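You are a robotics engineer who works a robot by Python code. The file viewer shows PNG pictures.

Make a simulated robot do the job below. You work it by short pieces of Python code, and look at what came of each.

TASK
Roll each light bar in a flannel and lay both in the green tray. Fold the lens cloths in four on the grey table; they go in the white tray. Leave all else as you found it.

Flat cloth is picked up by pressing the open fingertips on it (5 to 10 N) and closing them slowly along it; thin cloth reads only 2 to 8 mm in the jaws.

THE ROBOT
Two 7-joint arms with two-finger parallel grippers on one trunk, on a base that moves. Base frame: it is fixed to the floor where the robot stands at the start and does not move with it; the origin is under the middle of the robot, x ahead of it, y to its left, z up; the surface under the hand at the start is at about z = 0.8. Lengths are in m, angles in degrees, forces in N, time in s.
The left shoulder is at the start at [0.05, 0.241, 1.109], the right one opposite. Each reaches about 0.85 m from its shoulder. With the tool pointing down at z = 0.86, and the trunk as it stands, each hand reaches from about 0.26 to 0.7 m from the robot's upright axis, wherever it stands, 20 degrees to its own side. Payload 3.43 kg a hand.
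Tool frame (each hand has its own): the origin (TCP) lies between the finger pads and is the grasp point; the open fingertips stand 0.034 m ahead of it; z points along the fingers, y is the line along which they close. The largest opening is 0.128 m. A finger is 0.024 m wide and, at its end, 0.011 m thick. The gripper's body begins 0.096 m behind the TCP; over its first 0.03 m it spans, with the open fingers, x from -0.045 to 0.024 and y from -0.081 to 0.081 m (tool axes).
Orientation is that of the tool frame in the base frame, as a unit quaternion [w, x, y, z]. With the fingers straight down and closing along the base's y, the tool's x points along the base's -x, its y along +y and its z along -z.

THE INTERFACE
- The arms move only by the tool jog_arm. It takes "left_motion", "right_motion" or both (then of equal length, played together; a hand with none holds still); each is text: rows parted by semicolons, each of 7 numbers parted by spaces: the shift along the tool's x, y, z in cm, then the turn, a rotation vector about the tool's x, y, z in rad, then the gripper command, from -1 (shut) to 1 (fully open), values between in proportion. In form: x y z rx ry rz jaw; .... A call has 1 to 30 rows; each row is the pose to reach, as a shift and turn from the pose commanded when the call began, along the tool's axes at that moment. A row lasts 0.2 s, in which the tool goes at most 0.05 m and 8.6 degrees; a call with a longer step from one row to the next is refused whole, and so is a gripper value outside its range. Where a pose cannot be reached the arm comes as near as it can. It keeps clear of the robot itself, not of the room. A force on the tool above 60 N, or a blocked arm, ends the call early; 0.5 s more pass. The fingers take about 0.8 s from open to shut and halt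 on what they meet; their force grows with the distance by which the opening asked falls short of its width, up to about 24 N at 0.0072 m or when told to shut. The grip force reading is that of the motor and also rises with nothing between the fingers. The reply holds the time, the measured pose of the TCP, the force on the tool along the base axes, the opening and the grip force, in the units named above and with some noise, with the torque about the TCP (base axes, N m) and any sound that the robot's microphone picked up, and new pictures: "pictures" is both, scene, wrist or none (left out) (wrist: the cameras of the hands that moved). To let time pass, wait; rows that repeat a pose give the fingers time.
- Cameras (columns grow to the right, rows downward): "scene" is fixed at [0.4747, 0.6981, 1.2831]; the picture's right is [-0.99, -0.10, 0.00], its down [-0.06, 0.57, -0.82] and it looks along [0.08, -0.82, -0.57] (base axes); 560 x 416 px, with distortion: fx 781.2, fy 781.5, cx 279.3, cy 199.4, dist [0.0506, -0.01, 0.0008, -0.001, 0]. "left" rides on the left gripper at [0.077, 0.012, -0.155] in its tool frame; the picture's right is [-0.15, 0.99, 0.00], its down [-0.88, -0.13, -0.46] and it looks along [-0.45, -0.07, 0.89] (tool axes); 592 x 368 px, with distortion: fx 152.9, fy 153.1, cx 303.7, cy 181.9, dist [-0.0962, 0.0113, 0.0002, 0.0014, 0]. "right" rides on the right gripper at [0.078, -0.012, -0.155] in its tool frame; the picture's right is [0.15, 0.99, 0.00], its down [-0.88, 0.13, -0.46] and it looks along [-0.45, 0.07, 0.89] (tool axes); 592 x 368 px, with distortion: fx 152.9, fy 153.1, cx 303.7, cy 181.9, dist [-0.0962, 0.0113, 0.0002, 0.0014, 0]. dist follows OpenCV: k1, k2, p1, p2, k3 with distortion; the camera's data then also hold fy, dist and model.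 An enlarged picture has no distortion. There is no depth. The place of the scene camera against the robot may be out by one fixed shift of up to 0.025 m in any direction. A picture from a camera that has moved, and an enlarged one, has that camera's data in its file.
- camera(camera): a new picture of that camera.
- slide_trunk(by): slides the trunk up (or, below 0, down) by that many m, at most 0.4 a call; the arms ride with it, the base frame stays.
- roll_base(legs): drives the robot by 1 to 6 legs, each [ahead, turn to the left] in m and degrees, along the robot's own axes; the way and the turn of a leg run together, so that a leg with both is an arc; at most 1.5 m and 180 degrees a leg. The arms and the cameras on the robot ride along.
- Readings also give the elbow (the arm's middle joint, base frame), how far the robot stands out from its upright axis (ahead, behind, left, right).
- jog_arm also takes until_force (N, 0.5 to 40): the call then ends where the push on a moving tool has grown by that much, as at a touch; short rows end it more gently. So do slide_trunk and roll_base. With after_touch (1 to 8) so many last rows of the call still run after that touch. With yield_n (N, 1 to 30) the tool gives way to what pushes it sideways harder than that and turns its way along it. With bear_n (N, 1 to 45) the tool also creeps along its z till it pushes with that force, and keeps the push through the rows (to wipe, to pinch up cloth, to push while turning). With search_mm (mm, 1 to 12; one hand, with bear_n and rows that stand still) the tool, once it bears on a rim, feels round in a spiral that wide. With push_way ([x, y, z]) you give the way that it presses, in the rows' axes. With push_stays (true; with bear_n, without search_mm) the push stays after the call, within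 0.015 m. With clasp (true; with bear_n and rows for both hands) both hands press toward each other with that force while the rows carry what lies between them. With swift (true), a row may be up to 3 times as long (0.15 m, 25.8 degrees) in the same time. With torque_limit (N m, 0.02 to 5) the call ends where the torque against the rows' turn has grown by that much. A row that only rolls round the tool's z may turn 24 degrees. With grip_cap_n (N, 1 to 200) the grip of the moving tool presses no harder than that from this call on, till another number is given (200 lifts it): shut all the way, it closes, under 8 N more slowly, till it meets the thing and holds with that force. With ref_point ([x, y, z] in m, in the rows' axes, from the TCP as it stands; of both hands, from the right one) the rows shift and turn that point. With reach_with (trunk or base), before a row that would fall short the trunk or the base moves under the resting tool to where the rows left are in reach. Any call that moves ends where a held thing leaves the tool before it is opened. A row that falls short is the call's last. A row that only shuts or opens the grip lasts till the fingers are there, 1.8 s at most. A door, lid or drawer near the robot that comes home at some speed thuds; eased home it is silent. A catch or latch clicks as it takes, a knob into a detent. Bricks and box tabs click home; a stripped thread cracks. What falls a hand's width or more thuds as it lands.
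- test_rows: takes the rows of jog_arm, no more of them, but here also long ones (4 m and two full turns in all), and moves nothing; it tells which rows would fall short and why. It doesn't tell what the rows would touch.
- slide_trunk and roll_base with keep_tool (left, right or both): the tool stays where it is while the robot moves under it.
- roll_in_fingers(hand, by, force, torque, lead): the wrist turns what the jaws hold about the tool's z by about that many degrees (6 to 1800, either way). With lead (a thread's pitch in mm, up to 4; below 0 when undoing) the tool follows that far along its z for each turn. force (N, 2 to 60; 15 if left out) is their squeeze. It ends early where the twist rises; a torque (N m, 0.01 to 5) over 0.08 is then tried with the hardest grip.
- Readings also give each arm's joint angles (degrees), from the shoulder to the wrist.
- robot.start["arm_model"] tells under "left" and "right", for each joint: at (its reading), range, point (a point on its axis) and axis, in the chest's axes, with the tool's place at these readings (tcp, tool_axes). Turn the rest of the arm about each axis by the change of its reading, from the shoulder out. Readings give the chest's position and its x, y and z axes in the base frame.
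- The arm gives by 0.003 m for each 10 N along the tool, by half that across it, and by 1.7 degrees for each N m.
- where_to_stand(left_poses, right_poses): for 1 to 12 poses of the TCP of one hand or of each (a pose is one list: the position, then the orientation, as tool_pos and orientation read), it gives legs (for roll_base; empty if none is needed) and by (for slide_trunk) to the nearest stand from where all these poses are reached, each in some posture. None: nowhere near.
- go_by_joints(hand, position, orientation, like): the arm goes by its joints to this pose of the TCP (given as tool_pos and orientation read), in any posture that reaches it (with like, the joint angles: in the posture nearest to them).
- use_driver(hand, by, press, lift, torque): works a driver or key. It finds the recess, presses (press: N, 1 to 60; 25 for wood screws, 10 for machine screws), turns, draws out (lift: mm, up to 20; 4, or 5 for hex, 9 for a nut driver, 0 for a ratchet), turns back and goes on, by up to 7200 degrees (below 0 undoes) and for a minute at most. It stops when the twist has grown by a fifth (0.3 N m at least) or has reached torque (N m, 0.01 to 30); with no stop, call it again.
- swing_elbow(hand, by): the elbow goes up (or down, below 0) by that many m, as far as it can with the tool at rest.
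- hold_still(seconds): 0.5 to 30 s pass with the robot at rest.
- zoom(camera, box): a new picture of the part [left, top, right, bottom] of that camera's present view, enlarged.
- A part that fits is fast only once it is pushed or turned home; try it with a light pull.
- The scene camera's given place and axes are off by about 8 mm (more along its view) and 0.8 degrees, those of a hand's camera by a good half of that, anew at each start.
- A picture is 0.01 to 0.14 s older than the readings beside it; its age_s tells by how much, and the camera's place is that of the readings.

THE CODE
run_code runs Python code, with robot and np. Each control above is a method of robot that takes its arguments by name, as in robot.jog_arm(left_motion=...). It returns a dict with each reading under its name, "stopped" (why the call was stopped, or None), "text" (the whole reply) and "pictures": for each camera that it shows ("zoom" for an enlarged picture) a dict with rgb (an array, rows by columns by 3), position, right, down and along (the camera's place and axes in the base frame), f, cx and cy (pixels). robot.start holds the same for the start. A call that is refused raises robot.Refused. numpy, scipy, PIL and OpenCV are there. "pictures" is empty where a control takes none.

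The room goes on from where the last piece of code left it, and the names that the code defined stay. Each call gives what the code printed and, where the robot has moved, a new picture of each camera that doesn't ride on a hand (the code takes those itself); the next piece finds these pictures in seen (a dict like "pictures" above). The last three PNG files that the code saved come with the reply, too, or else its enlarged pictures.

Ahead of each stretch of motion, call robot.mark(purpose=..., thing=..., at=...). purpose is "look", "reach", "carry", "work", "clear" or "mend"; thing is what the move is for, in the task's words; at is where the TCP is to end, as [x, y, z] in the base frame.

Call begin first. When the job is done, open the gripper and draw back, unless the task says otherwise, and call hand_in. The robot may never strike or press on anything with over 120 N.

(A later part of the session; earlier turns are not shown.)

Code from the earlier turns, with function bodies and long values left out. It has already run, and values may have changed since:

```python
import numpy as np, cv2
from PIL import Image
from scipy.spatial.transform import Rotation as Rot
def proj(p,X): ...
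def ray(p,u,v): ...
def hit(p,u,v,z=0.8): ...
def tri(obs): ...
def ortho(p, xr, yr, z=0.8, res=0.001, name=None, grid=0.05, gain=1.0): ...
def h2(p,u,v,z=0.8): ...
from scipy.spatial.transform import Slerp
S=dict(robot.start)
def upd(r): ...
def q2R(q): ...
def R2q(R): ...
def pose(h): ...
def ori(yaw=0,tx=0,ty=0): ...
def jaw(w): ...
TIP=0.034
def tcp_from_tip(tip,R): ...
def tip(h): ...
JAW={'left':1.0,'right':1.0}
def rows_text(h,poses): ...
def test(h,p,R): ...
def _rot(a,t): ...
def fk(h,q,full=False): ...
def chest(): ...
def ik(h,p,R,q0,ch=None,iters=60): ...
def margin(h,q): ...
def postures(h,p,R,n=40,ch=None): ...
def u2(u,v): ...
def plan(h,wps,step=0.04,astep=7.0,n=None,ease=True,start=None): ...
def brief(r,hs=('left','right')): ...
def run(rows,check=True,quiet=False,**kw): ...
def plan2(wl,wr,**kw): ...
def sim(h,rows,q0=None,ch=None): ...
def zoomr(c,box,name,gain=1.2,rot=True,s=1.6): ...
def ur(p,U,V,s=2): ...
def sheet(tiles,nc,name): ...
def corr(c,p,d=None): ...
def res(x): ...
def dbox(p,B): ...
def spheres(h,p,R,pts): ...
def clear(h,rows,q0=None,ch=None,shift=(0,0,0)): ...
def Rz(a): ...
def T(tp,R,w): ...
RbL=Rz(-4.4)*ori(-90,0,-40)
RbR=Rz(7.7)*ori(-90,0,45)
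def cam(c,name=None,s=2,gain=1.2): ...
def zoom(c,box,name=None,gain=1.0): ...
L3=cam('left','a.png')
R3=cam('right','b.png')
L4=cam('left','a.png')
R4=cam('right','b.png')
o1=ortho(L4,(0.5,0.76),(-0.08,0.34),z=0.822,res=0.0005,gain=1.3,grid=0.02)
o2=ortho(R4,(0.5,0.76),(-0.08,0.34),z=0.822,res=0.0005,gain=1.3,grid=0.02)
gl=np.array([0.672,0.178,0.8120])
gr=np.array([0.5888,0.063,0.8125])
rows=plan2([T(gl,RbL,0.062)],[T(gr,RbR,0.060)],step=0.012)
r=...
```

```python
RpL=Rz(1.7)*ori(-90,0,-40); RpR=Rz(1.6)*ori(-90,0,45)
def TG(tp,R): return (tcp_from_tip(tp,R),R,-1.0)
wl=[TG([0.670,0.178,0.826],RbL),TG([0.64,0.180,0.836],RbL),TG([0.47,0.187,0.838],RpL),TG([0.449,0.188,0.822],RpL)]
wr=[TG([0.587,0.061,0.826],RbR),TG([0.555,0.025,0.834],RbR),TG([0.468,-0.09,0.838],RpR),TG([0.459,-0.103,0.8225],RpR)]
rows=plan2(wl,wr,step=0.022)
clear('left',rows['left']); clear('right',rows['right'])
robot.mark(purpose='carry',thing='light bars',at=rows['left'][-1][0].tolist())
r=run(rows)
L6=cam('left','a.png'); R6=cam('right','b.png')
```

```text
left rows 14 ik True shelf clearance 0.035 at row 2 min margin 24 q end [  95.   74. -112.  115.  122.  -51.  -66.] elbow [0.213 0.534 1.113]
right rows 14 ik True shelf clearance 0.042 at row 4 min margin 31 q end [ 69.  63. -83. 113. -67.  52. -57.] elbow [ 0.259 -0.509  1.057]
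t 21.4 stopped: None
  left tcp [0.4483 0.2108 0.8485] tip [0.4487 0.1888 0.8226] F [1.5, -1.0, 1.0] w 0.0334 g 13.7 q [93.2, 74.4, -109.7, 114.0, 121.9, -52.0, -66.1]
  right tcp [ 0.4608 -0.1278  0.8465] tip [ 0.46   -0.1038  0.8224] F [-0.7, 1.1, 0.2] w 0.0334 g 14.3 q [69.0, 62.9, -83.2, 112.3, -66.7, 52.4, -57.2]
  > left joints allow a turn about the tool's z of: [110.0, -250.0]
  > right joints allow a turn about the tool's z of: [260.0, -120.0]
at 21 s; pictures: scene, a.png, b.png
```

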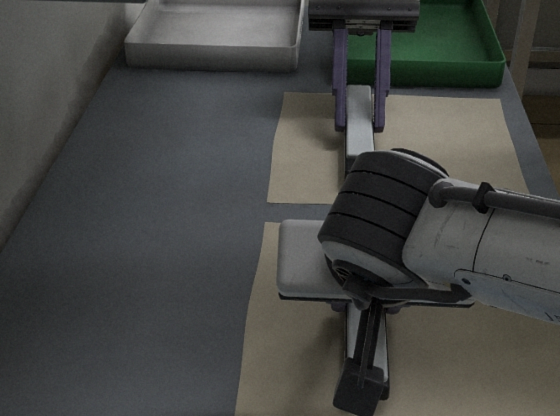

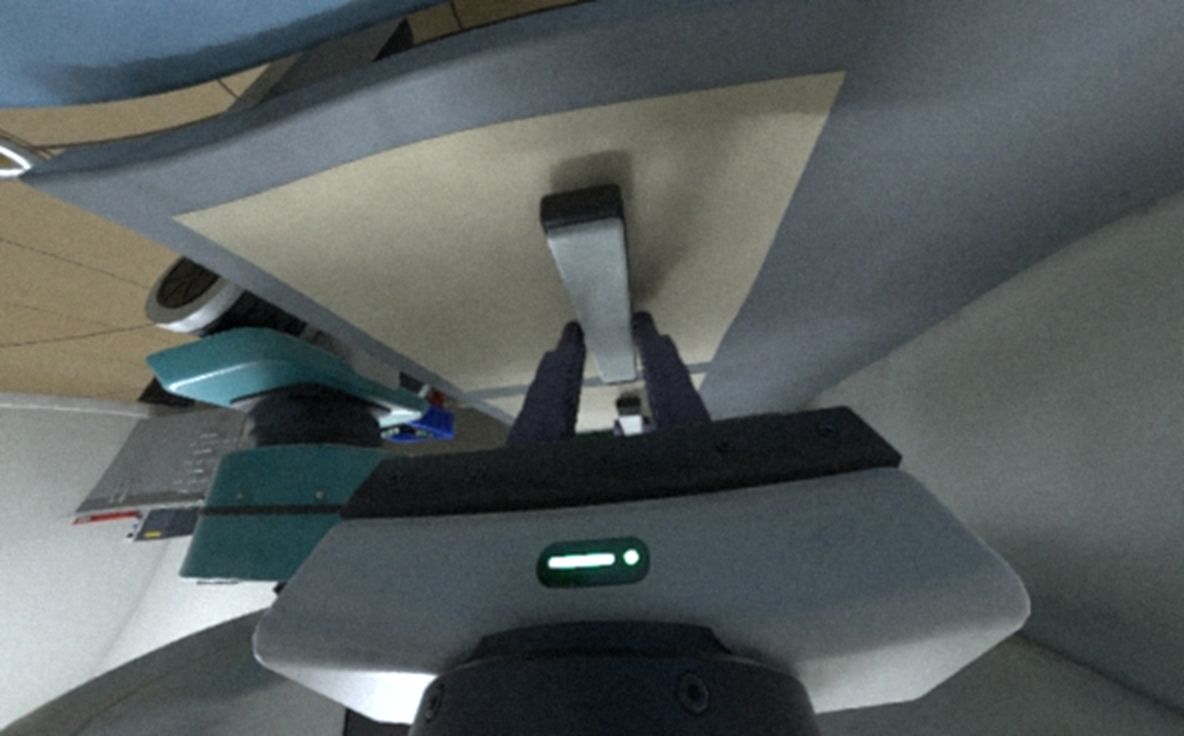

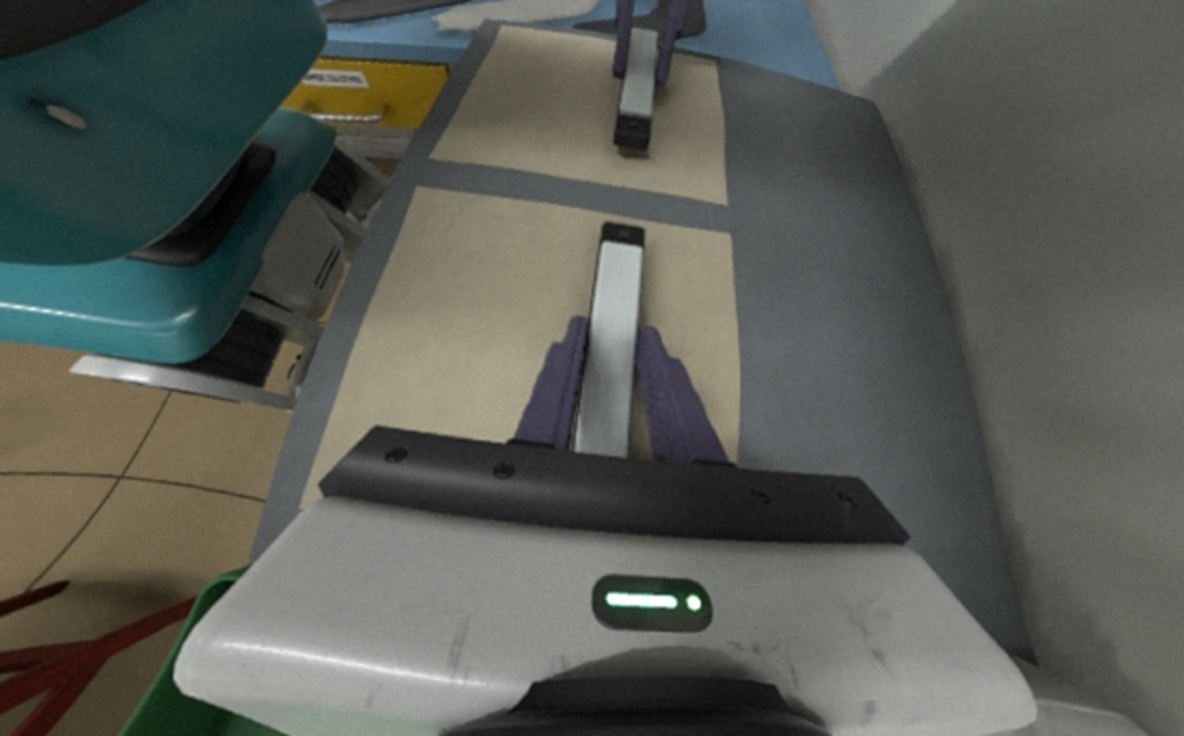

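```python
robot.mark(purpose='carry',thing='light bars',at=tcp_from_tip([0.449,0.188,0.8135],RpL).tolist())
r=run(plan2([TG([0.449,0.188,0.8133],RpL)],[TG([0.459,-0.103,0.8138],RpR)],step=0.006,ease=False),until_force=6)
robot.mark(purpose='clear',thing='light bars',at=tcp_from_tip([0.47,0.2,0.87],RpL).tolist())
rows={}
for h,dy in(('left',0.012),('right',-0.012)):
    p,R=pose(h); j=jaw(0.052)
    rows[h]=[(p,R,j),(p+[0,0,0.004],R,j),(p+[0,dy*.4,0.018],R,j),(p+[0.003,dy*.8,0.038],R,j),(p+[0.008,dy,0.05],R,j)]
r=run(rows,grip_cap_n=200)
robot.mark(purpose='reach',thing='flannel',at=(pose('left')[0]+[-0.08,0,0]).tolist())
r=upd(robot.roll_base(legs=[[-0.08,0]])); brief(r); print(S['chest position'],S['chest axes'])
R7=cam('right','a.png'); L7=cam('left')
o1=ortho(R7,(0.25,0.6),(-0.3,0.36),z=0.822,res=0.0007,gain=1.3,grid=0.02)
o2=ortho(L7,(0.25,0.6),(-0.3,0.36),z=0.822,res=0.0007,gain=1.3,grid=0.02)
Image.fromarray(np.vstack([o1,o2])).save('c.png')
```

```text
t 22.2 stopped: None
  left tcp [0.4486 0.2101 0.8394] tip [0.4492 0.1884 0.8132] F [0.4, -0.9, 1.3] w 0.0334 g 13.9 q [92.2, 74.0, -110.1, 114.0, 120.6, -50.6, -66.2]
  right tcp [ 0.4588 -0.1266  0.8377] tip [ 0.4584 -0.1025  0.8137] F [-0.3, -1.6, 1.2] w 0.0334 g 14.4 q [67.8, 63.1, -83.7, 112.9, -67.9, 50.5, -57.3]
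  > left joints allow a turn about the tool's z of: [110.0, -250.0]
  > right joints allow a turn about the tool's z of: [260.0, -120.0]
t 24.2 stopped: None
  left tcp [0.4567 0.2218 0.8896] tip [0.4573 0.2001 0.8634] F [0.7, -1.1, 2.1] w 0.0524 g 0.1 q [96.6, 75.9, -105.3, 113.4, 123.3, -58.9, -63.8]
  right tcp [ 0.4671 -0.1383  0.8885] tip [ 0.4667 -0.1143  0.8645] F [-3.1, -0.4, -0.2] w 0.0524 g 0.0 q [72.4, 64.9, -79.6, 113.2, -63.8, 57.2, -55.2]
  > left joints allow a turn about the tool's z of: [110.0, -240.0]
  > right joints allow a turn about the tool's z of: [250.0, -120.0]
t 25.5 stopped: None
  left tcp [0.376  0.2217 0.8895] tip [0.3767 0.2    0.8634] F [2.0, -0.3, 1.5] w 0.0524 g 0.2 q [96.6, 75.9, -105.3, 113.4, 123.3, -58.9, -63.8]
  right tcp [ 0.3869 -0.139   0.8882] tip [ 0.3865 -0.115   0.8642] F [-2.2, -1.3, -0.5] w 0.0524 g 0.1 q [72.3, 65.0, -79.6, 113.0, -63.7, 57.2, -55.4]
[-0.0202, 0.0, 1.1119] [[1.0, 0.0, 0.0003], [0.0, 1.0, 0.0], [-0.0003, 0.0, 1.0]]
at 25 s; pictures: scene, a.png, c.png
```

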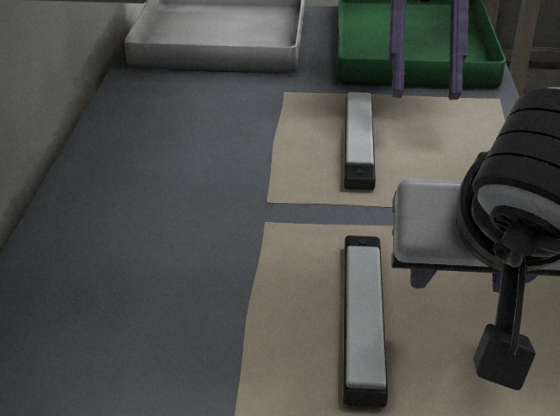

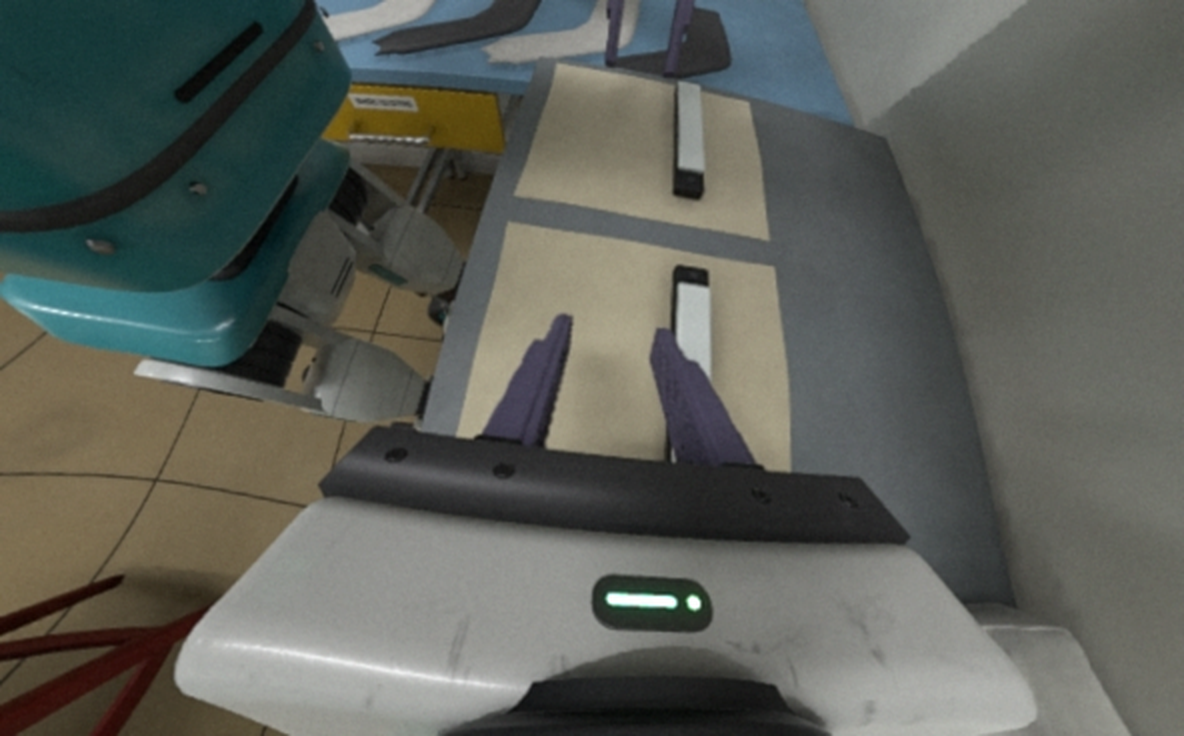

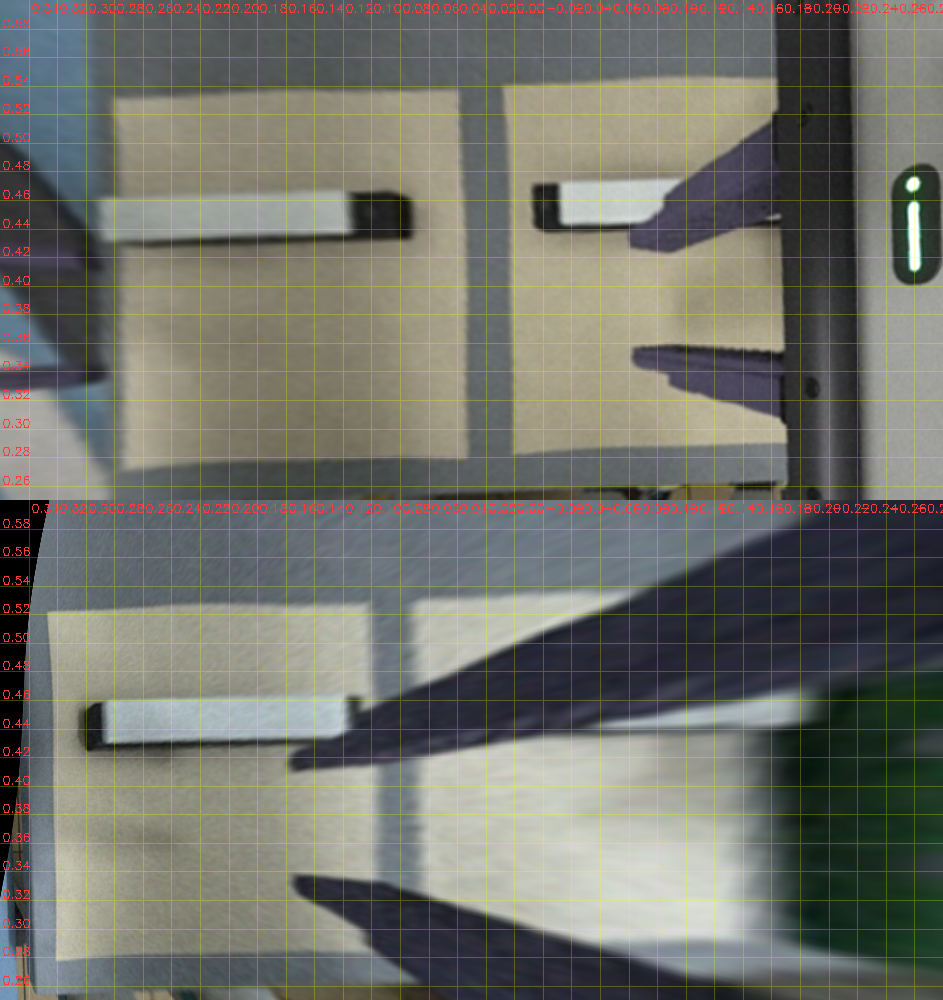

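```python
def HO(yaw,tilt): return Rz(yaw)*ori(0,tilt,0)
def test2(wl,wr):
    return robot.test_rows(left_motion=rows_text('left',wl),right_motion=rows_text('right',wr))['text']
yc=-0.104
for sp,til in [(10,25),(15,28),(20,25)]:
  for off in (0.08,0.07):
    wl=[T([0.45,yc+0.13,0.88],HO(-sp,til),0.05),T([0.541,yc+0.093,0.81],HO(-sp,til),0.05),T([0.541,yc+off,0.81],HO(-sp,til),0.0),T([0.43,yc+off,0.83],HO(-sp,til+10),0.0),T([0.30,yc+0.093,0.81],HO(-sp,0),0.05),T([0.30,yc+off,0.81],HO(-sp,0),0.0)]
    wr=[T([0.45,yc-0.11,0.88],HO(sp,til),0.05),T([0.545,yc-0.093,0.81],HO(sp,til),0.05),T([0.545,yc-off,0.81],HO(sp,til),0.0),T([0.43,yc-off,0.83],HO(sp,til+10),0.0),T([0.30,yc-0.093,0.81],HO(sp,0),0.05),T([0.30,yc-off,0.81],HO(sp,0),0.0)]
    print(sp,til,off,test2(wl,wr))
```

```text
10 25 0.08 every row is in reach
10 25 0.07 every row is in reach
15 28 0.08 every row is in reach
15 28 0.07 every row is in reach
20 25 0.08 every row is in reach
20 25 0.07 every row is in reach
at 25 s; pictures: scene
```

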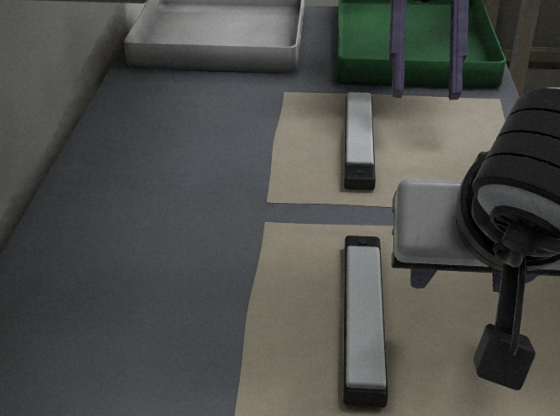

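```python
for off in (0.065,0.055,0.03):
    print(off,test2([T([0.45,yc+0.13,0.88],HO(-10,25),0.05),T([0.541,yc+off,0.81],HO(-10,25),0.0)],[T([0.45,yc-0.11,0.88],HO(10,25),0.05),T([0.545,yc-off,0.81],HO(10,25),0.0)]))
RfL=HO(1.6-12,26); RfR=HO(1.6+12,26)
wl=[T([0.46,0.08,0.875],Rz(-45)*ori(0,20,-15),0.046),T([0.535,-0.012,0.835],RfL,0.046)]
wr=[T([0.46,-0.17,0.87],Rz(-35)*ori(0,0,28),0.046),T([0.540,-0.196,0.835],RfR,0.046)]
wl=[T([0.46,0.08,0.875],Slerp([0,1],Rot.concatenate([pose('left')[1],RfL]))(0.55),0.046),wl[1]]
wr=[T([0.46,-0.17,0.87],Slerp([0,1],Rot.concatenate([pose('right')[1],RfR]))(0.55),0.046),wr[1]]
rows=plan2(wl,wr)
clear('left',rows['left']); clear('right',rows['right'])
print(np.array([p+TIP*R.apply([0,0,1]) for p,R,j in rows['left']])[:,2].min())
robot.mark(purpose='reach',thing='flannel',at=wr[-1][0].tolist())
r=run(rows)
L8=cam('left','a.png'); R8=cam('right','b.png')
o1=ortho(L8,(0.42,0.6),(-0.28,0.08),z=0.803,res=0.0004,gain=1.3,grid=0.02)
o2=ortho(R8,(0.42,0.6),(-0.28,0.08),z=0.803,res=0.0004,gain=1.3,grid=0.02)
Image.fromarray(np.vstack([o1,o2])).save('c.png')
```

```text
0.065 every row is in reach
0.055 every row is in reach
0.03 every row is in reach
left rows 21 ik True shelf clearance 0.089 at row 20 min margin 22 q end [ 101.   12. -109.   92.   74.  -64.   76.] elbow [0.333 0.285 1.163]
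right rows 21 ik True shelf clearance 0.063 at row 10 min margin 32 q end [  84.   50.  -89.  107. -113.   69. -133.] elbow [ 0.245 -0.464  1.091]
0.835
t 30.1 stopped: None
  left tcp [ 0.5194 -0.009   0.8654] tip [ 0.5341 -0.0117  0.8349] F [-0.5, 0.3, 0.5] w 0.0464 g 0.0 q [100.3, 11.8, -108.8, 91.9, 73.4, -64.8, 76.1]
  right tcp [ 0.5255 -0.1991  0.8652] tip [ 0.5399 -0.1956  0.8346] F [-1.2, -1.8, 0.0] w 0.0464 g 0.1 q [84.5, 49.4, -89.3, 106.2, -112.9, 69.3, -133.1]
  > left joints allow a turn about the tool's z of: [250.0, -100.0]
  > right joints allow a turn about the tool's z of: [350.0, -40.0]
at 30 s; pictures: scene, a.png, b.png, c.png
```

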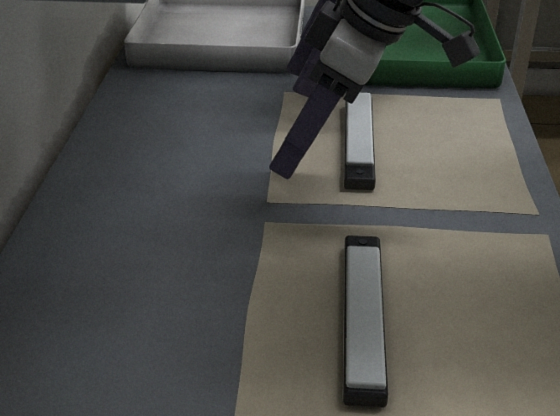

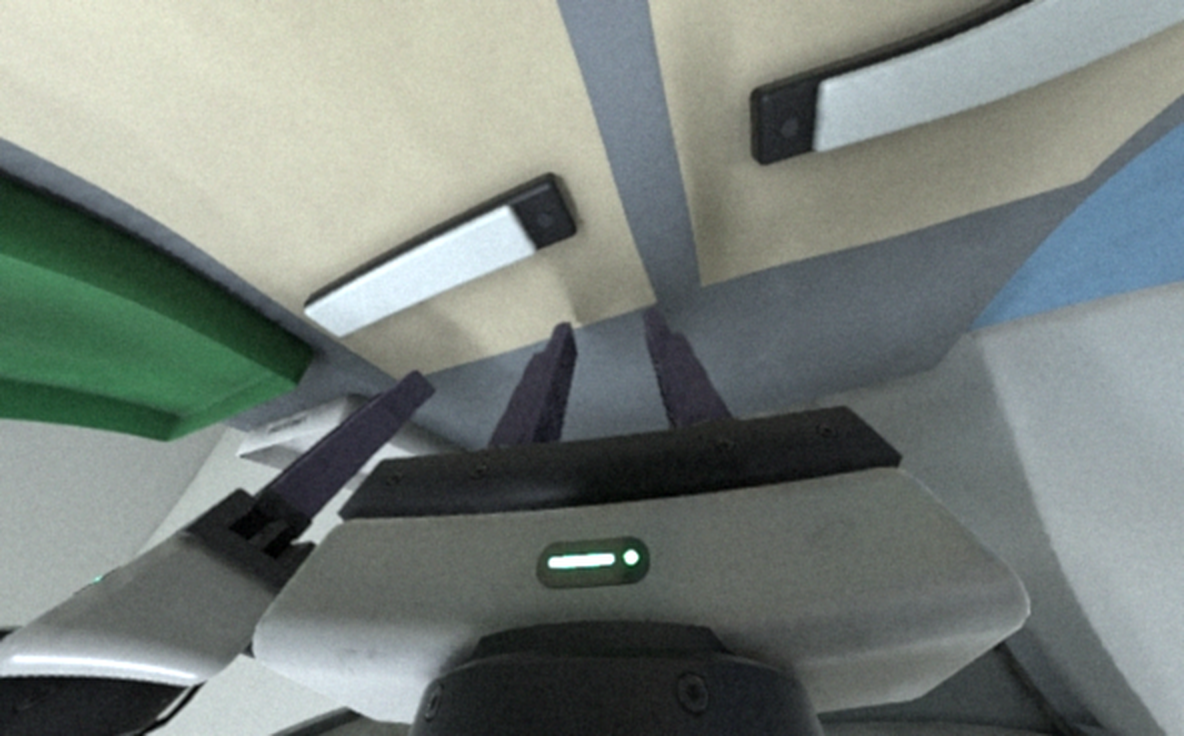

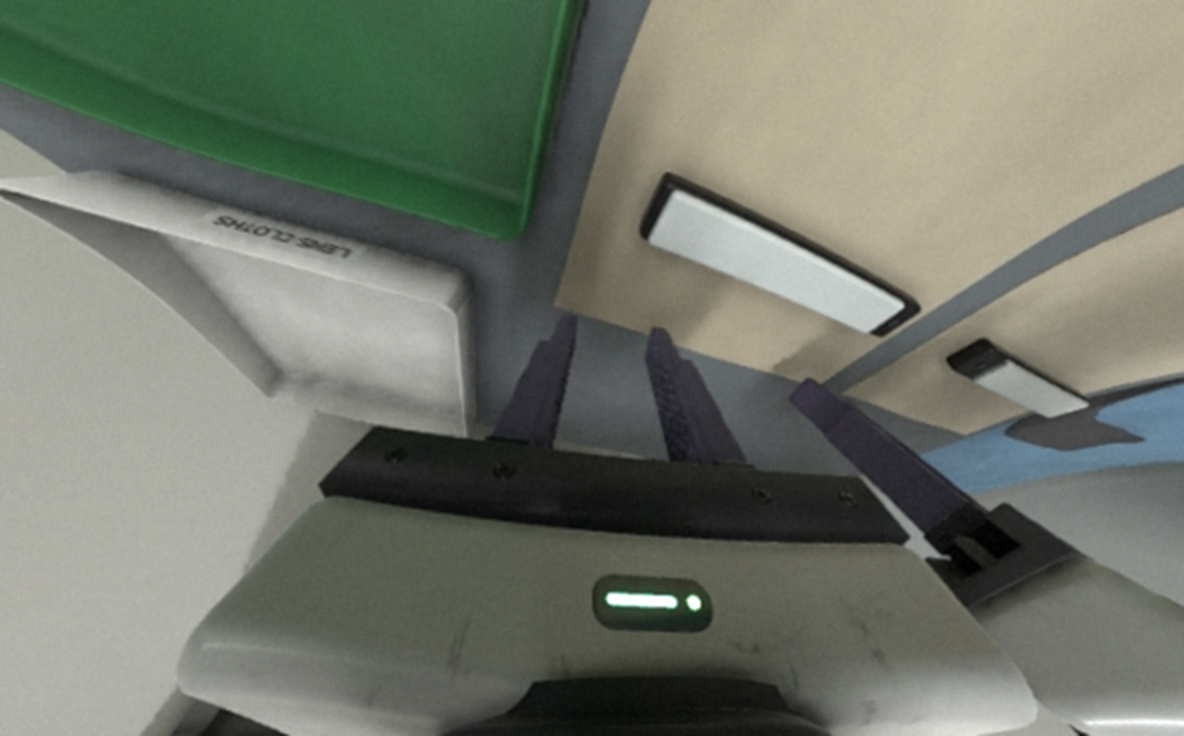

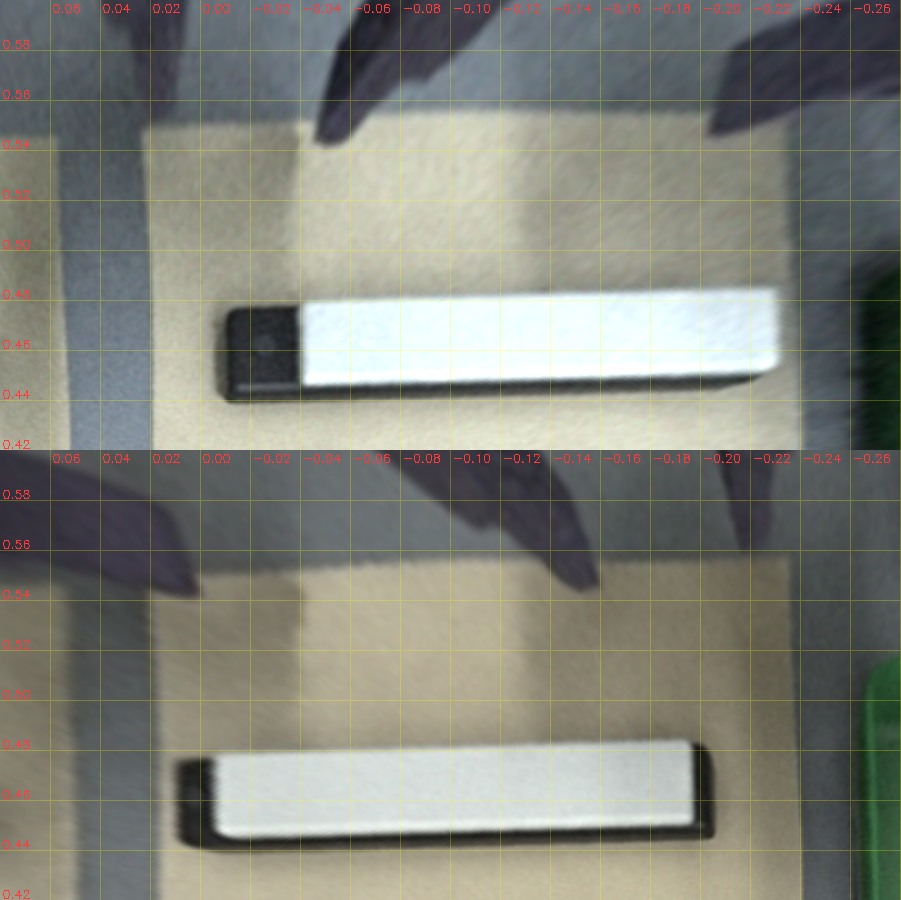

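```python
def contact_tip(c,R,z=0.803):
    """tip centre such that the fingertips' lowest edge lies at c (x,y) and height z"""
    ax=R.apply([1,0,0]); s=0.012*np.sign(-ax[2]) if abs(ax[2])>0.03 else 0.0
    return np.r_[c[0],c[1],z]-s*ax
tl=contact_tip([0.537,-0.012],RfL,0.806); tr=contact_tip([0.543,-0.197],RfR,0.806)
rows=plan2([T(tl+[0,0,0.008],RfL,0.046),T(tl,RfL,0.046)],[T(tr+[0,0,0.008],RfR,0.046),T(tr,RfR,0.046)],step=0.012)
robot.mark(purpose='reach',thing='flannel',at=rows['right'][-1][0].tolist())
r=run(rows,until_force=6)
def down_in_tool(h): return pose(h)[1].inv().apply([0,0,-1]).round(4).tolist()
print(down_in_tool('left'),down_in_tool('right'))
robot.mark(purpose='work',thing='flannel',at=pose('right')[0].tolist())
rows={h:[(*pose(h),JAW[h])]*6 for h in('left','right')}
r=run(rows,bear_n=7,push_way=down_in_tool('left'))
```

```text
t 31.6 stopped: None
  left tcp [ 0.5335 -0.0116  0.8421] tip [ 0.548  -0.0143  0.8115] F [-0.3, -1.3, 0.2] w 0.0464 g 0.1 q [97.1, 10.2, -109.5, 87.1, 72.2, -62.9, 74.3]
  right tcp [ 0.5387 -0.1984  0.8415] tip [ 0.5533 -0.1948  0.811 ] F [0.3, -0.4, 0.9] w 0.0464 g 0.1 q [82.0, 47.8, -90.2, 102.7, -115.3, 66.0, -133.8]
  > left joints allow a turn about the tool's z of: [250.0, -150.0]
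  > right joints allow a turn about the tool's z of: [350.0, -40.0]
[0.433, 0.0023, 0.9014] [0.4432, 0.0002, 0.8964]
t 33.0 stopped: None
  left tcp [ 0.5331 -0.012   0.8361] tip [ 0.5478 -0.0146  0.8055] F [-1.6, 0.6, 5.7] w 0.0466 g 0.2 q [96.3, 10.0, -109.8, 86.8, 71.3, -62.6, 74.8]
  right tcp [ 0.5386 -0.1982  0.8367] tip [ 0.5534 -0.1946  0.8063] F [-1.7, -0.5, 7.9] w 0.0464 g 0.1 q [81.3, 47.7, -90.5, 102.6, -116.2, 65.4, -133.5]
  > left joints allow a turn about the tool's z of: [250.0, -150.0]
  > right joints allow a turn about the tool's z of: [350.0, -40.0]
at 33 s; pictures: scene
```

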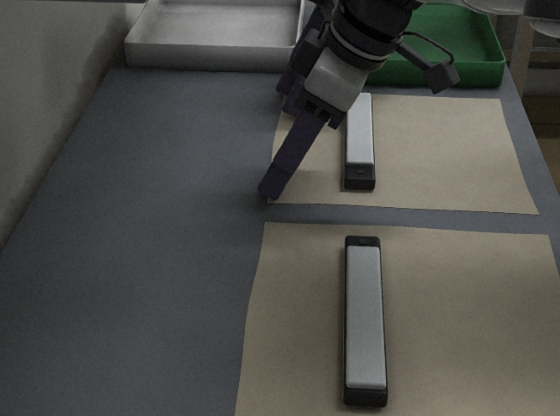

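```python
def pinch_rows(h,shift,w0,n=8,extra=2):
    p,R=pose(h); out=[]
    for i in range(1,n+1): out.append((p+np.asarray(shift)*i/n,R,jaw(w0*(1-i/n))))
    return out+[out[-1]]*extra
rows={'left':pinch_rows('left',-0.016*pose('left')[1].apply([0,1,0]),0.046),'right':pinch_rows('right',0.016*pose('right')[1].apply([0,1,0]),0.046)}
r=run(rows,bear_n=7,push_way=down_in_tool('left'))
zl_=zoom('left',[250,110,370,200],'a.png',1.2); zr_=zoom('right',[250,110,370,200],'b.png',1.2); zs_=zoom('scene',[220,60,420,220],'c.png',1.7)
```

```text
t 35.4 stopped: None
  left tcp [ 0.5315 -0.0265  0.836 ] tip [ 0.5462 -0.029   0.8054] F [0.3, 0.2, 7.5] w 0.0073 g 5.9 q [95.8, 7.5, -109.3, 85.0, 71.3, -63.4, 75.3]
  right tcp [ 0.5357 -0.183   0.8367] tip [ 0.5505 -0.1795  0.8063] F [-0.4, -1.0, 7.4] w 0.002 g 23.1 q [81.3, 45.8, -90.5, 103.2, -117.5, 66.4, -130.8]
  > left joints allow a turn about the tool's z of: [250.0, -150.0]
  > right joints allow a turn about the tool's z of: [340.0, -40.0]
at 35 s; pictures: scene, a.png, b.png, c.png
```

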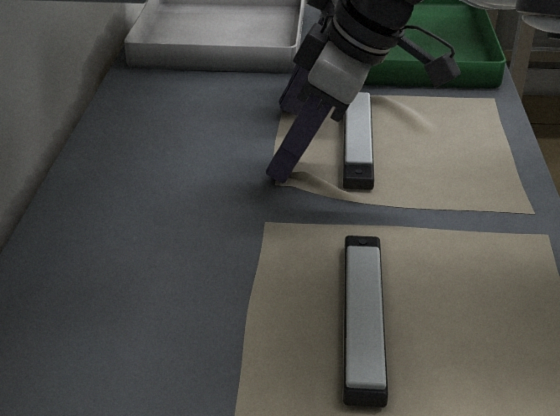

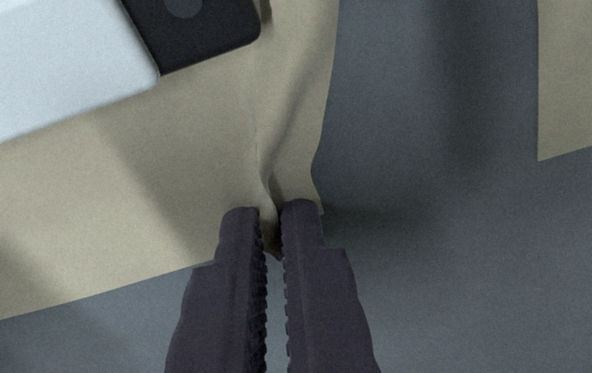

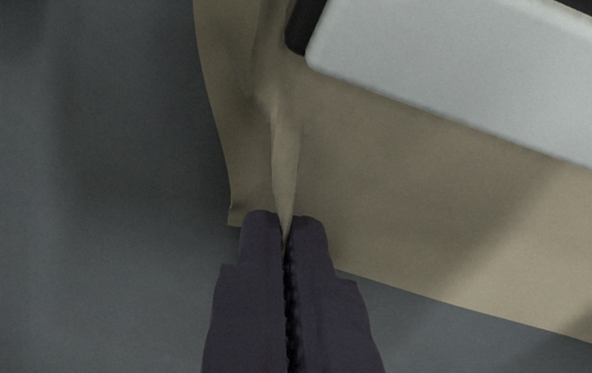

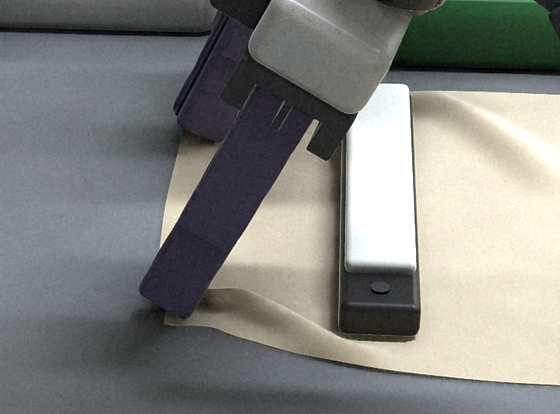

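```python
def contact(h):
    p,R=pose(h); ax=R.apply([1,0,0]); s=0.012*np.sign(-ax[2]) if abs(ax[2])>0.03 else 0.0
    return tip(h)+s*ax
def CT(c,R,w=0.0): return T(contact_tip(c[:2],R,c[2]),R,w)
def flap_wps(h,xfar,yaw,t0=26,t1=46):
    c=contact(h); L=c[0]-xfar; y=c[1]; out=[]
    pts=[(xfar+L*0.90,0.803+L*0.33),(xfar+L*0.55,0.803+L*0.74),(xfar,0.803+L*0.92),(xfar-(L-0.021)*0.68,0.824+(L-0.021)*0.66),(xfar-(L-0.021)*0.98,0.830)]
    for i,(x,z) in enumerate(pts): out.append(CT([x,y,z],HO(yaw,t0+(t1-t0)*(i+1)/5)))
    print(h,'free length',L,'end',pts[-1]); return out
wl=flap_wps('left',0.475,1.6-12); wr=flap_wps('right',0.4795,1.6+12)
rows=plan2(wl,wr,step=0.012)
clear('left',rows['left']); clear('right',rows['right'])
robot.mark(purpose='work',thing='flannel round the light bar',at=wr[-1][0].tolist())
r=run(rows)
zl_=zoom('left',[150,60,420,230],'a.png',1.2); zr_=zoom('right',[200,60,470,230],'b.png',1.2); zs_=zoom('scene',[260,60,480,220],'c.png',1.7)
```

```text
left free length 0.06055490353609383 end (np.float64(0.43623619453462803), 0.83)
right free length 0.06062346057720974 end (np.float64(0.44066900863433445), 0.83)
left rows 16 ik True shelf clearance 0.092 at row 0 min margin 23 q end [ 100.    8. -115.  121.   41.  -80.  116.] elbow [0.335 0.265 1.157]
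right rows 16 ik True shelf clearance 0.089 at row 0 min margin 4 q end [  73.   64.  -93.  140. -154.   67. -105.] elbow [ 0.174 -0.511  1.066]
t 38.8 stopped: None
  left tcp [ 0.4197 -0.0253  0.8596] tip [ 0.4436 -0.0299  0.8359] F [-1.0, -0.3, 0.9] w 0.0072 g 5.8 q [99.3, 7.9, -115.1, 120.9, 40.1, -80.2, 115.8]
  right tcp [ 0.4247 -0.1854  0.8592] tip [ 0.4482 -0.1798  0.8353] F [-0.7, -1.4, 1.2] w 0.002 g 23.7 q [72.1, 63.8, -92.6, 139.7, -153.2, 67.3, -104.9]
  > left joints allow a turn about the tool's z of: [110.0, -140.0]
  > right joints allow a turn about the tool's z of: [330.0, -100.0]
at 39 s; pictures: scene, a.png, b.png, c.png
```

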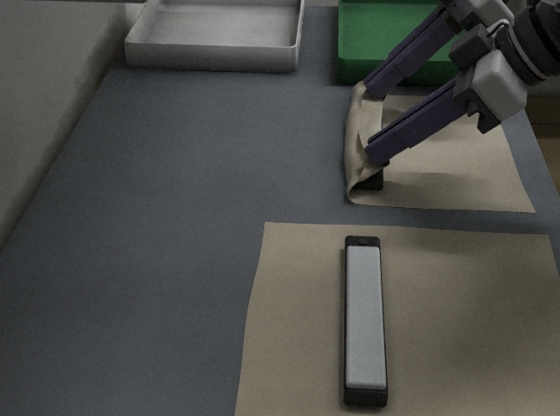

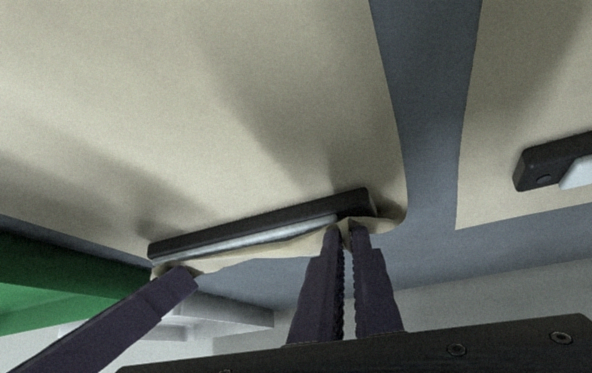

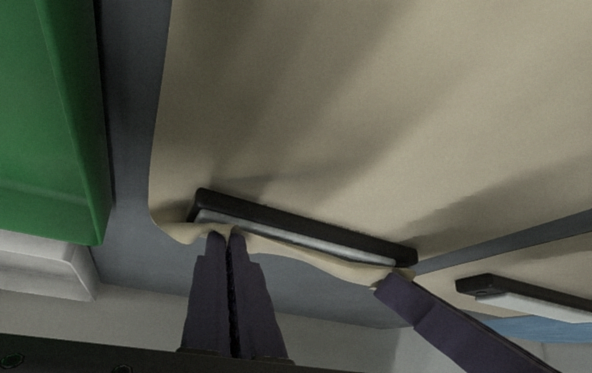

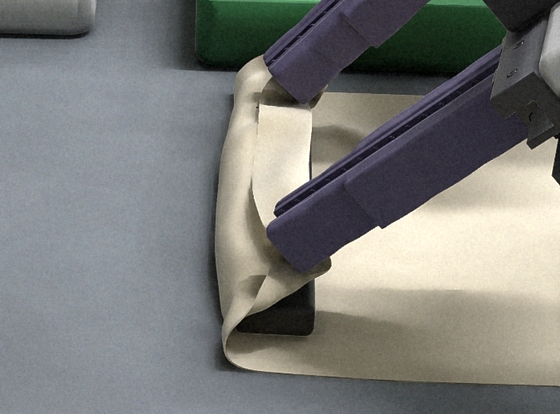

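```python
rows={}
for h in('left','right'):
    p,R=pose(h); j=jaw(0.03)
    rows[h]=[(p+[-0.005,0,-0.002],R,-1),(p+[-0.010,0,-0.005],R,-1),(p+[-0.010,0,-0.005],R,j),(p+[-0.018,0,-0.003],R,j),(p+[-0.028,0,0.006],R,j)]
    s=-1 if h=='left' else 1
    rows[h]+=plan(h,[T(tip(h)+[-0.07,-s*0.012,0.02],HO(1.6+s*12,22),0.046)],start=rows[h][-1],n=5,ease=False)
clear('left',rows['left']); clear('right',rows['right'])
robot.mark(purpose='work',thing='flannel round the light bar',at=rows['right'][-1][0].tolist())
r=run(rows)
zl_=zoom('left',[150,90,420,260],'a.png',1.2); zr_=zoom('right',[200,90,470,260],'b.png',1.2); zs_=zoom('scene',[290,70,470,220],'c.png',1.7)
```

```text
left rows 10 ik True shelf clearance 0.164 at row 3 min margin 19 q end [ 103.   12. -102.  119.   74.  -79.   99.] elbow [0.33  0.287 1.176]
right rows 10 ik False shelf clearance 0.204 at row 9 min margin 0 q end [  92.   61.  -93.  139. -111.   79. -114.] elbow [ 0.195 -0.504  1.115]
NOT RUN: right hand would fall short: row 5, 6 (row 5: joint 4 at its end (1 is at the shoulder); short by 0.008 m and 0.0 degrees; another posture of the arm reaches the last pose; with reach_with the robot looks for a place from which the rows are in reach)
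at 39 s; pictures: scene, a.png, b.png, c.png
```

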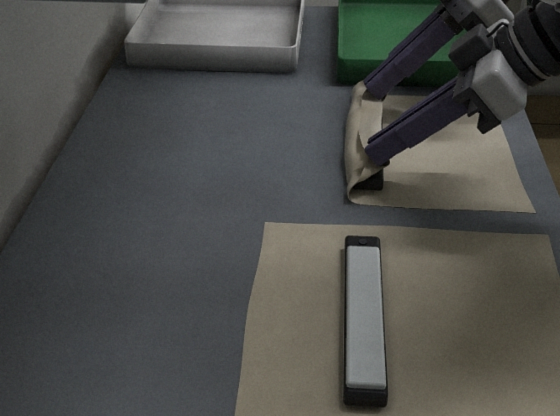

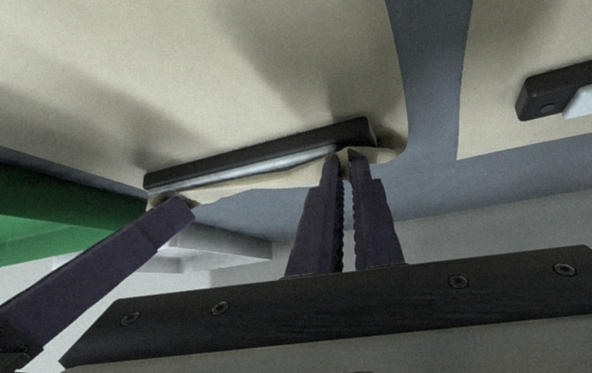

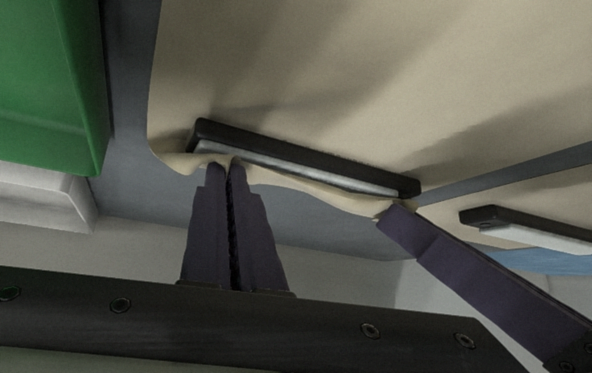

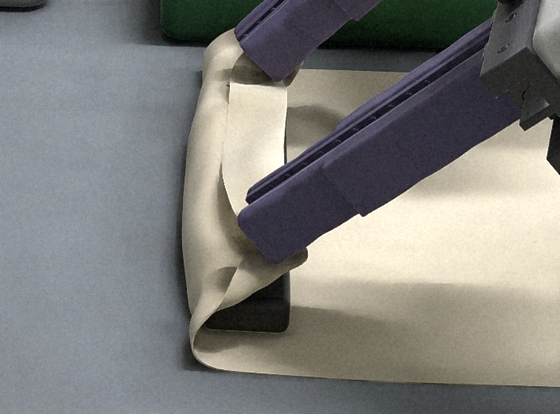

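```python
rows={}
for h in('left','right'):
    p,R=pose(h); j=jaw(0.03); s=-1 if h=='left' else 1; t=tip(h); yw=1.6+s*12
    rows[h]=[(p+[-0.005,0,-0.002],R,-1),(p+[-0.010,0,-0.005],R,-1),(p+[-0.010,0,-0.005],R,j),T(t+[-0.018,0,-0.003],HO(yw,43),0.03),T(t+[-0.030,0,0.005],HO(yw,38),0.03)]
    rows[h]+=plan(h,[T(t+[-0.075,-s*0.012,0.02],HO(yw,14),0.046)],start=rows[h][-1],n=4,ease=False)
clear('left',rows['left']); clear('right',rows['right'])
robot.mark(purpose='work',thing='flannel round the light bar',at=rows['right'][-1][0].tolist())
r=run(rows)
zl_=zoom('left',[150,90,420,260],'a.png',1.2); zr_=zoom('right',[200,90,470,260],'b.png',1.2); zs_=zoom('scene',[290,70,470,220],'c.png',1.7)
```

```text
left rows 9 ik True shelf clearance 0.164 at row 1 min margin 22 q end [ 103.   12. -100.  113.   84.  -78.   91.] elbow [0.33  0.288 1.175]
right rows 9 ik True shelf clearance 0.189 at row 8 min margin 2 q end [  87.   57.  -86.  133. -102.   86. -118.] elbow [ 0.213 -0.492  1.104]
t 46.0 stopped: None
  left tcp [ 0.3602 -0.0158  0.8884] tip [ 0.3683 -0.0174  0.8554] F [-0.1, -1.0, 1.9] w 0.0462 g 0.1 q [102.5, 12.6, -100.2, 113.4, 84.0, -78.2, 91.4]
  right tcp [ 0.365  -0.1947  0.888 ] tip [ 0.3731 -0.1927  0.855 ] F [1.2, 0.7, 0.4] w 0.046 g 0.1 q [88.4, 57.7, -87.0, 132.7, -101.9, 85.0, -118.6]
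  > left joints allow a turn about the tool's z of: [260.0, -80.0]
  > right joints allow a turn about the tool's z of: [290.0, -50.0]
at 46 s; pictures: scene, a.png, b.png, c.png
```

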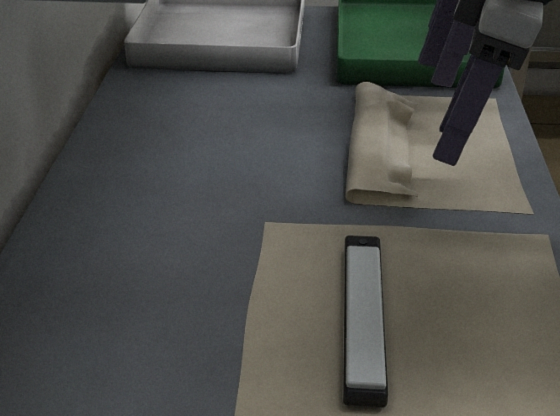

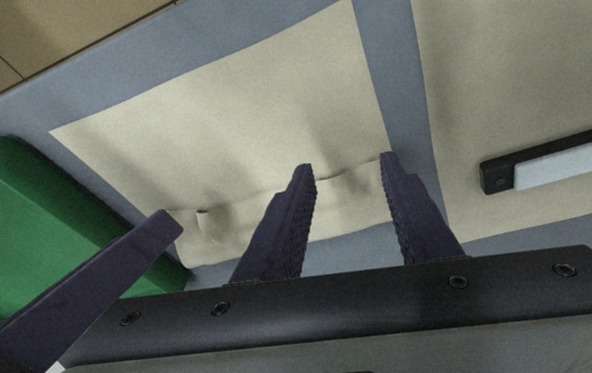

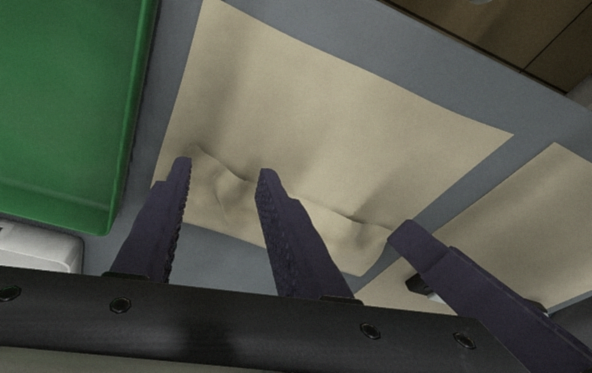

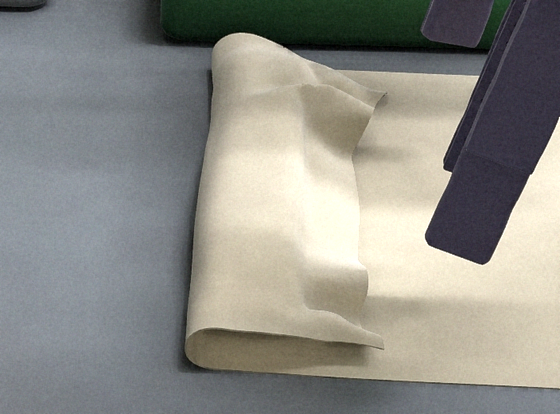

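```python
L9=cam('left'); R9=cam('right')
o1=ortho(L9,(0.24,0.52),(-0.28,0.08),z=0.802,res=0.0005,gain=1.3,grid=0.02)
o2=ortho(R9,(0.24,0.52),(-0.28,0.08),z=0.802,res=0.0005,gain=1.3,grid=0.02)
Image.fromarray(np.hstack([o1,o2])).save('c.png')
print(hit(zl_,350,-1,.802),hit(zl_,49,131,.802),hit(zr_,514,134,.802))
```

```text
[0.2784 0.0167 0.802 ] [ 0.2837 -0.2416  0.802 ] [0.2759 0.0166 0.802 ]
at 46 s; pictures: c.png
```

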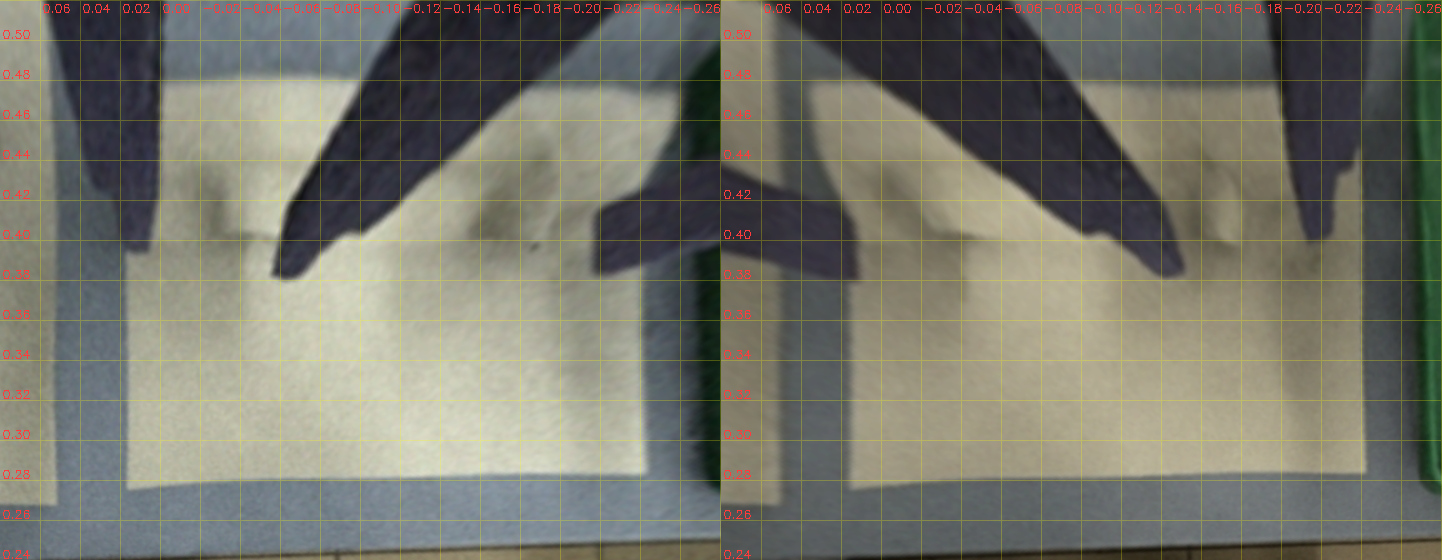

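```python
def pinch_rows(h,shift,w0,n=6):
    p,R=pose(h); out=[]
    for i in range(1,n+1): out.append((p+np.asarray(shift)*i/(n+2),R,jaw(w0-(w0-0.014)*i/n)))
    return out+[(p+np.asarray(shift),R,-1.0)]*3
def press_and_pinch(shifts,w0,force=7,pre=3):
    hs=list(shifts); rows={}
    for h in hs: rows[h]=[(*pose(h),JAW[h])]*pre+pinch_rows(h,shifts[h],w0)
    return run(rows,bear_n=force,push_way=down_in_tool(hs[0]))
Rv=HO(1.6,0)
wl=[T([0.295,-0.019,0.825],Rv,0.046),T([0.288,-0.019,0.803],Rv,0.046)]; wr=[T([0.30,-0.205,0.825],Rv,0.046),T([0.294,-0.206,0.803],Rv,0.046)]
rows=plan2(wl,wr,step=0.02,astep=5)
clear('left',rows['left']); clear('right',rows['right'])
robot.mark(purpose='reach',thing='flannel',at=wr[-1][0].tolist())
r=run(rows)
robot.mark(purpose='work',thing='flannel',at=wr[-1][0].tolist())
r=press_and_pinch({'left':[0,-0.012,0],'right':[0,0.012,0]},0.046,pre=4)
zl_=zoom('left',[230,110,390,230],'a.png',1.2); zr_=zoom('right',[230,110,390,230],'b.png',1.2); zs_=zoom('scene',[330,60,560,230],'c.png',1.7)
```

```text
left rows 7 ik True shelf clearance 0.163 at row 6 min margin 30 q end [  95.    9. -102.  113.   91.  -78.  105.] elbow [0.338 0.271 1.137]
right rows 7 ik True shelf clearance 0.197 at row 0 min margin 8 q end [  83.   58.  -91.  135.  -98.   87. -104.] elbow [ 0.209 -0.494  1.089]
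t 48.5 stopped: None
  left tcp [ 0.289  -0.019   0.8368] tip [ 0.289  -0.019   0.8028] F [0.3, 0.1, 1.9] w 0.0462 g 0.1 q [94.6, 9.2, -101.3, 113.2, 90.0, -78.5, 105.0]
  right tcp [ 0.2939 -0.2053  0.8363] tip [ 0.294  -0.2052  0.8023] F [0.1, 0.2, 2.4] w 0.046 g 0.1 q [81.8, 58.3, -90.4, 135.4, -98.4, 87.7, -104.2]
  > left joints allow a turn about the tool's z of: [270.0, -60.0]
  > right joints allow a turn about the tool's z of: [280.0, -60.0]
t 51.7 stopped: None
  left tcp [ 0.2893 -0.031   0.8352] tip [ 0.2895 -0.0309  0.8012] F [-0.4, 0.1, 4.9] w 0.0078 g 19.0 q [94.1, 6.9, -101.1, 111.1, 89.8, -78.8, 105.5]
  right tcp [ 0.2938 -0.1938  0.8352] tip [ 0.2939 -0.1937  0.8012] F [-0.7, -3.5, 8.1] w 0.0082 g 11.4 q [81.5, 55.6, -90.3, 134.8, -98.6, 88.1, -102.1]
  > left joints allow a turn about the tool's z of: [270.0, -60.0]
  > right joints allow a turn about the tool's z of: [270.0, -70.0]
at 52 s; pictures: scene, a.png, b.png, c.png
```

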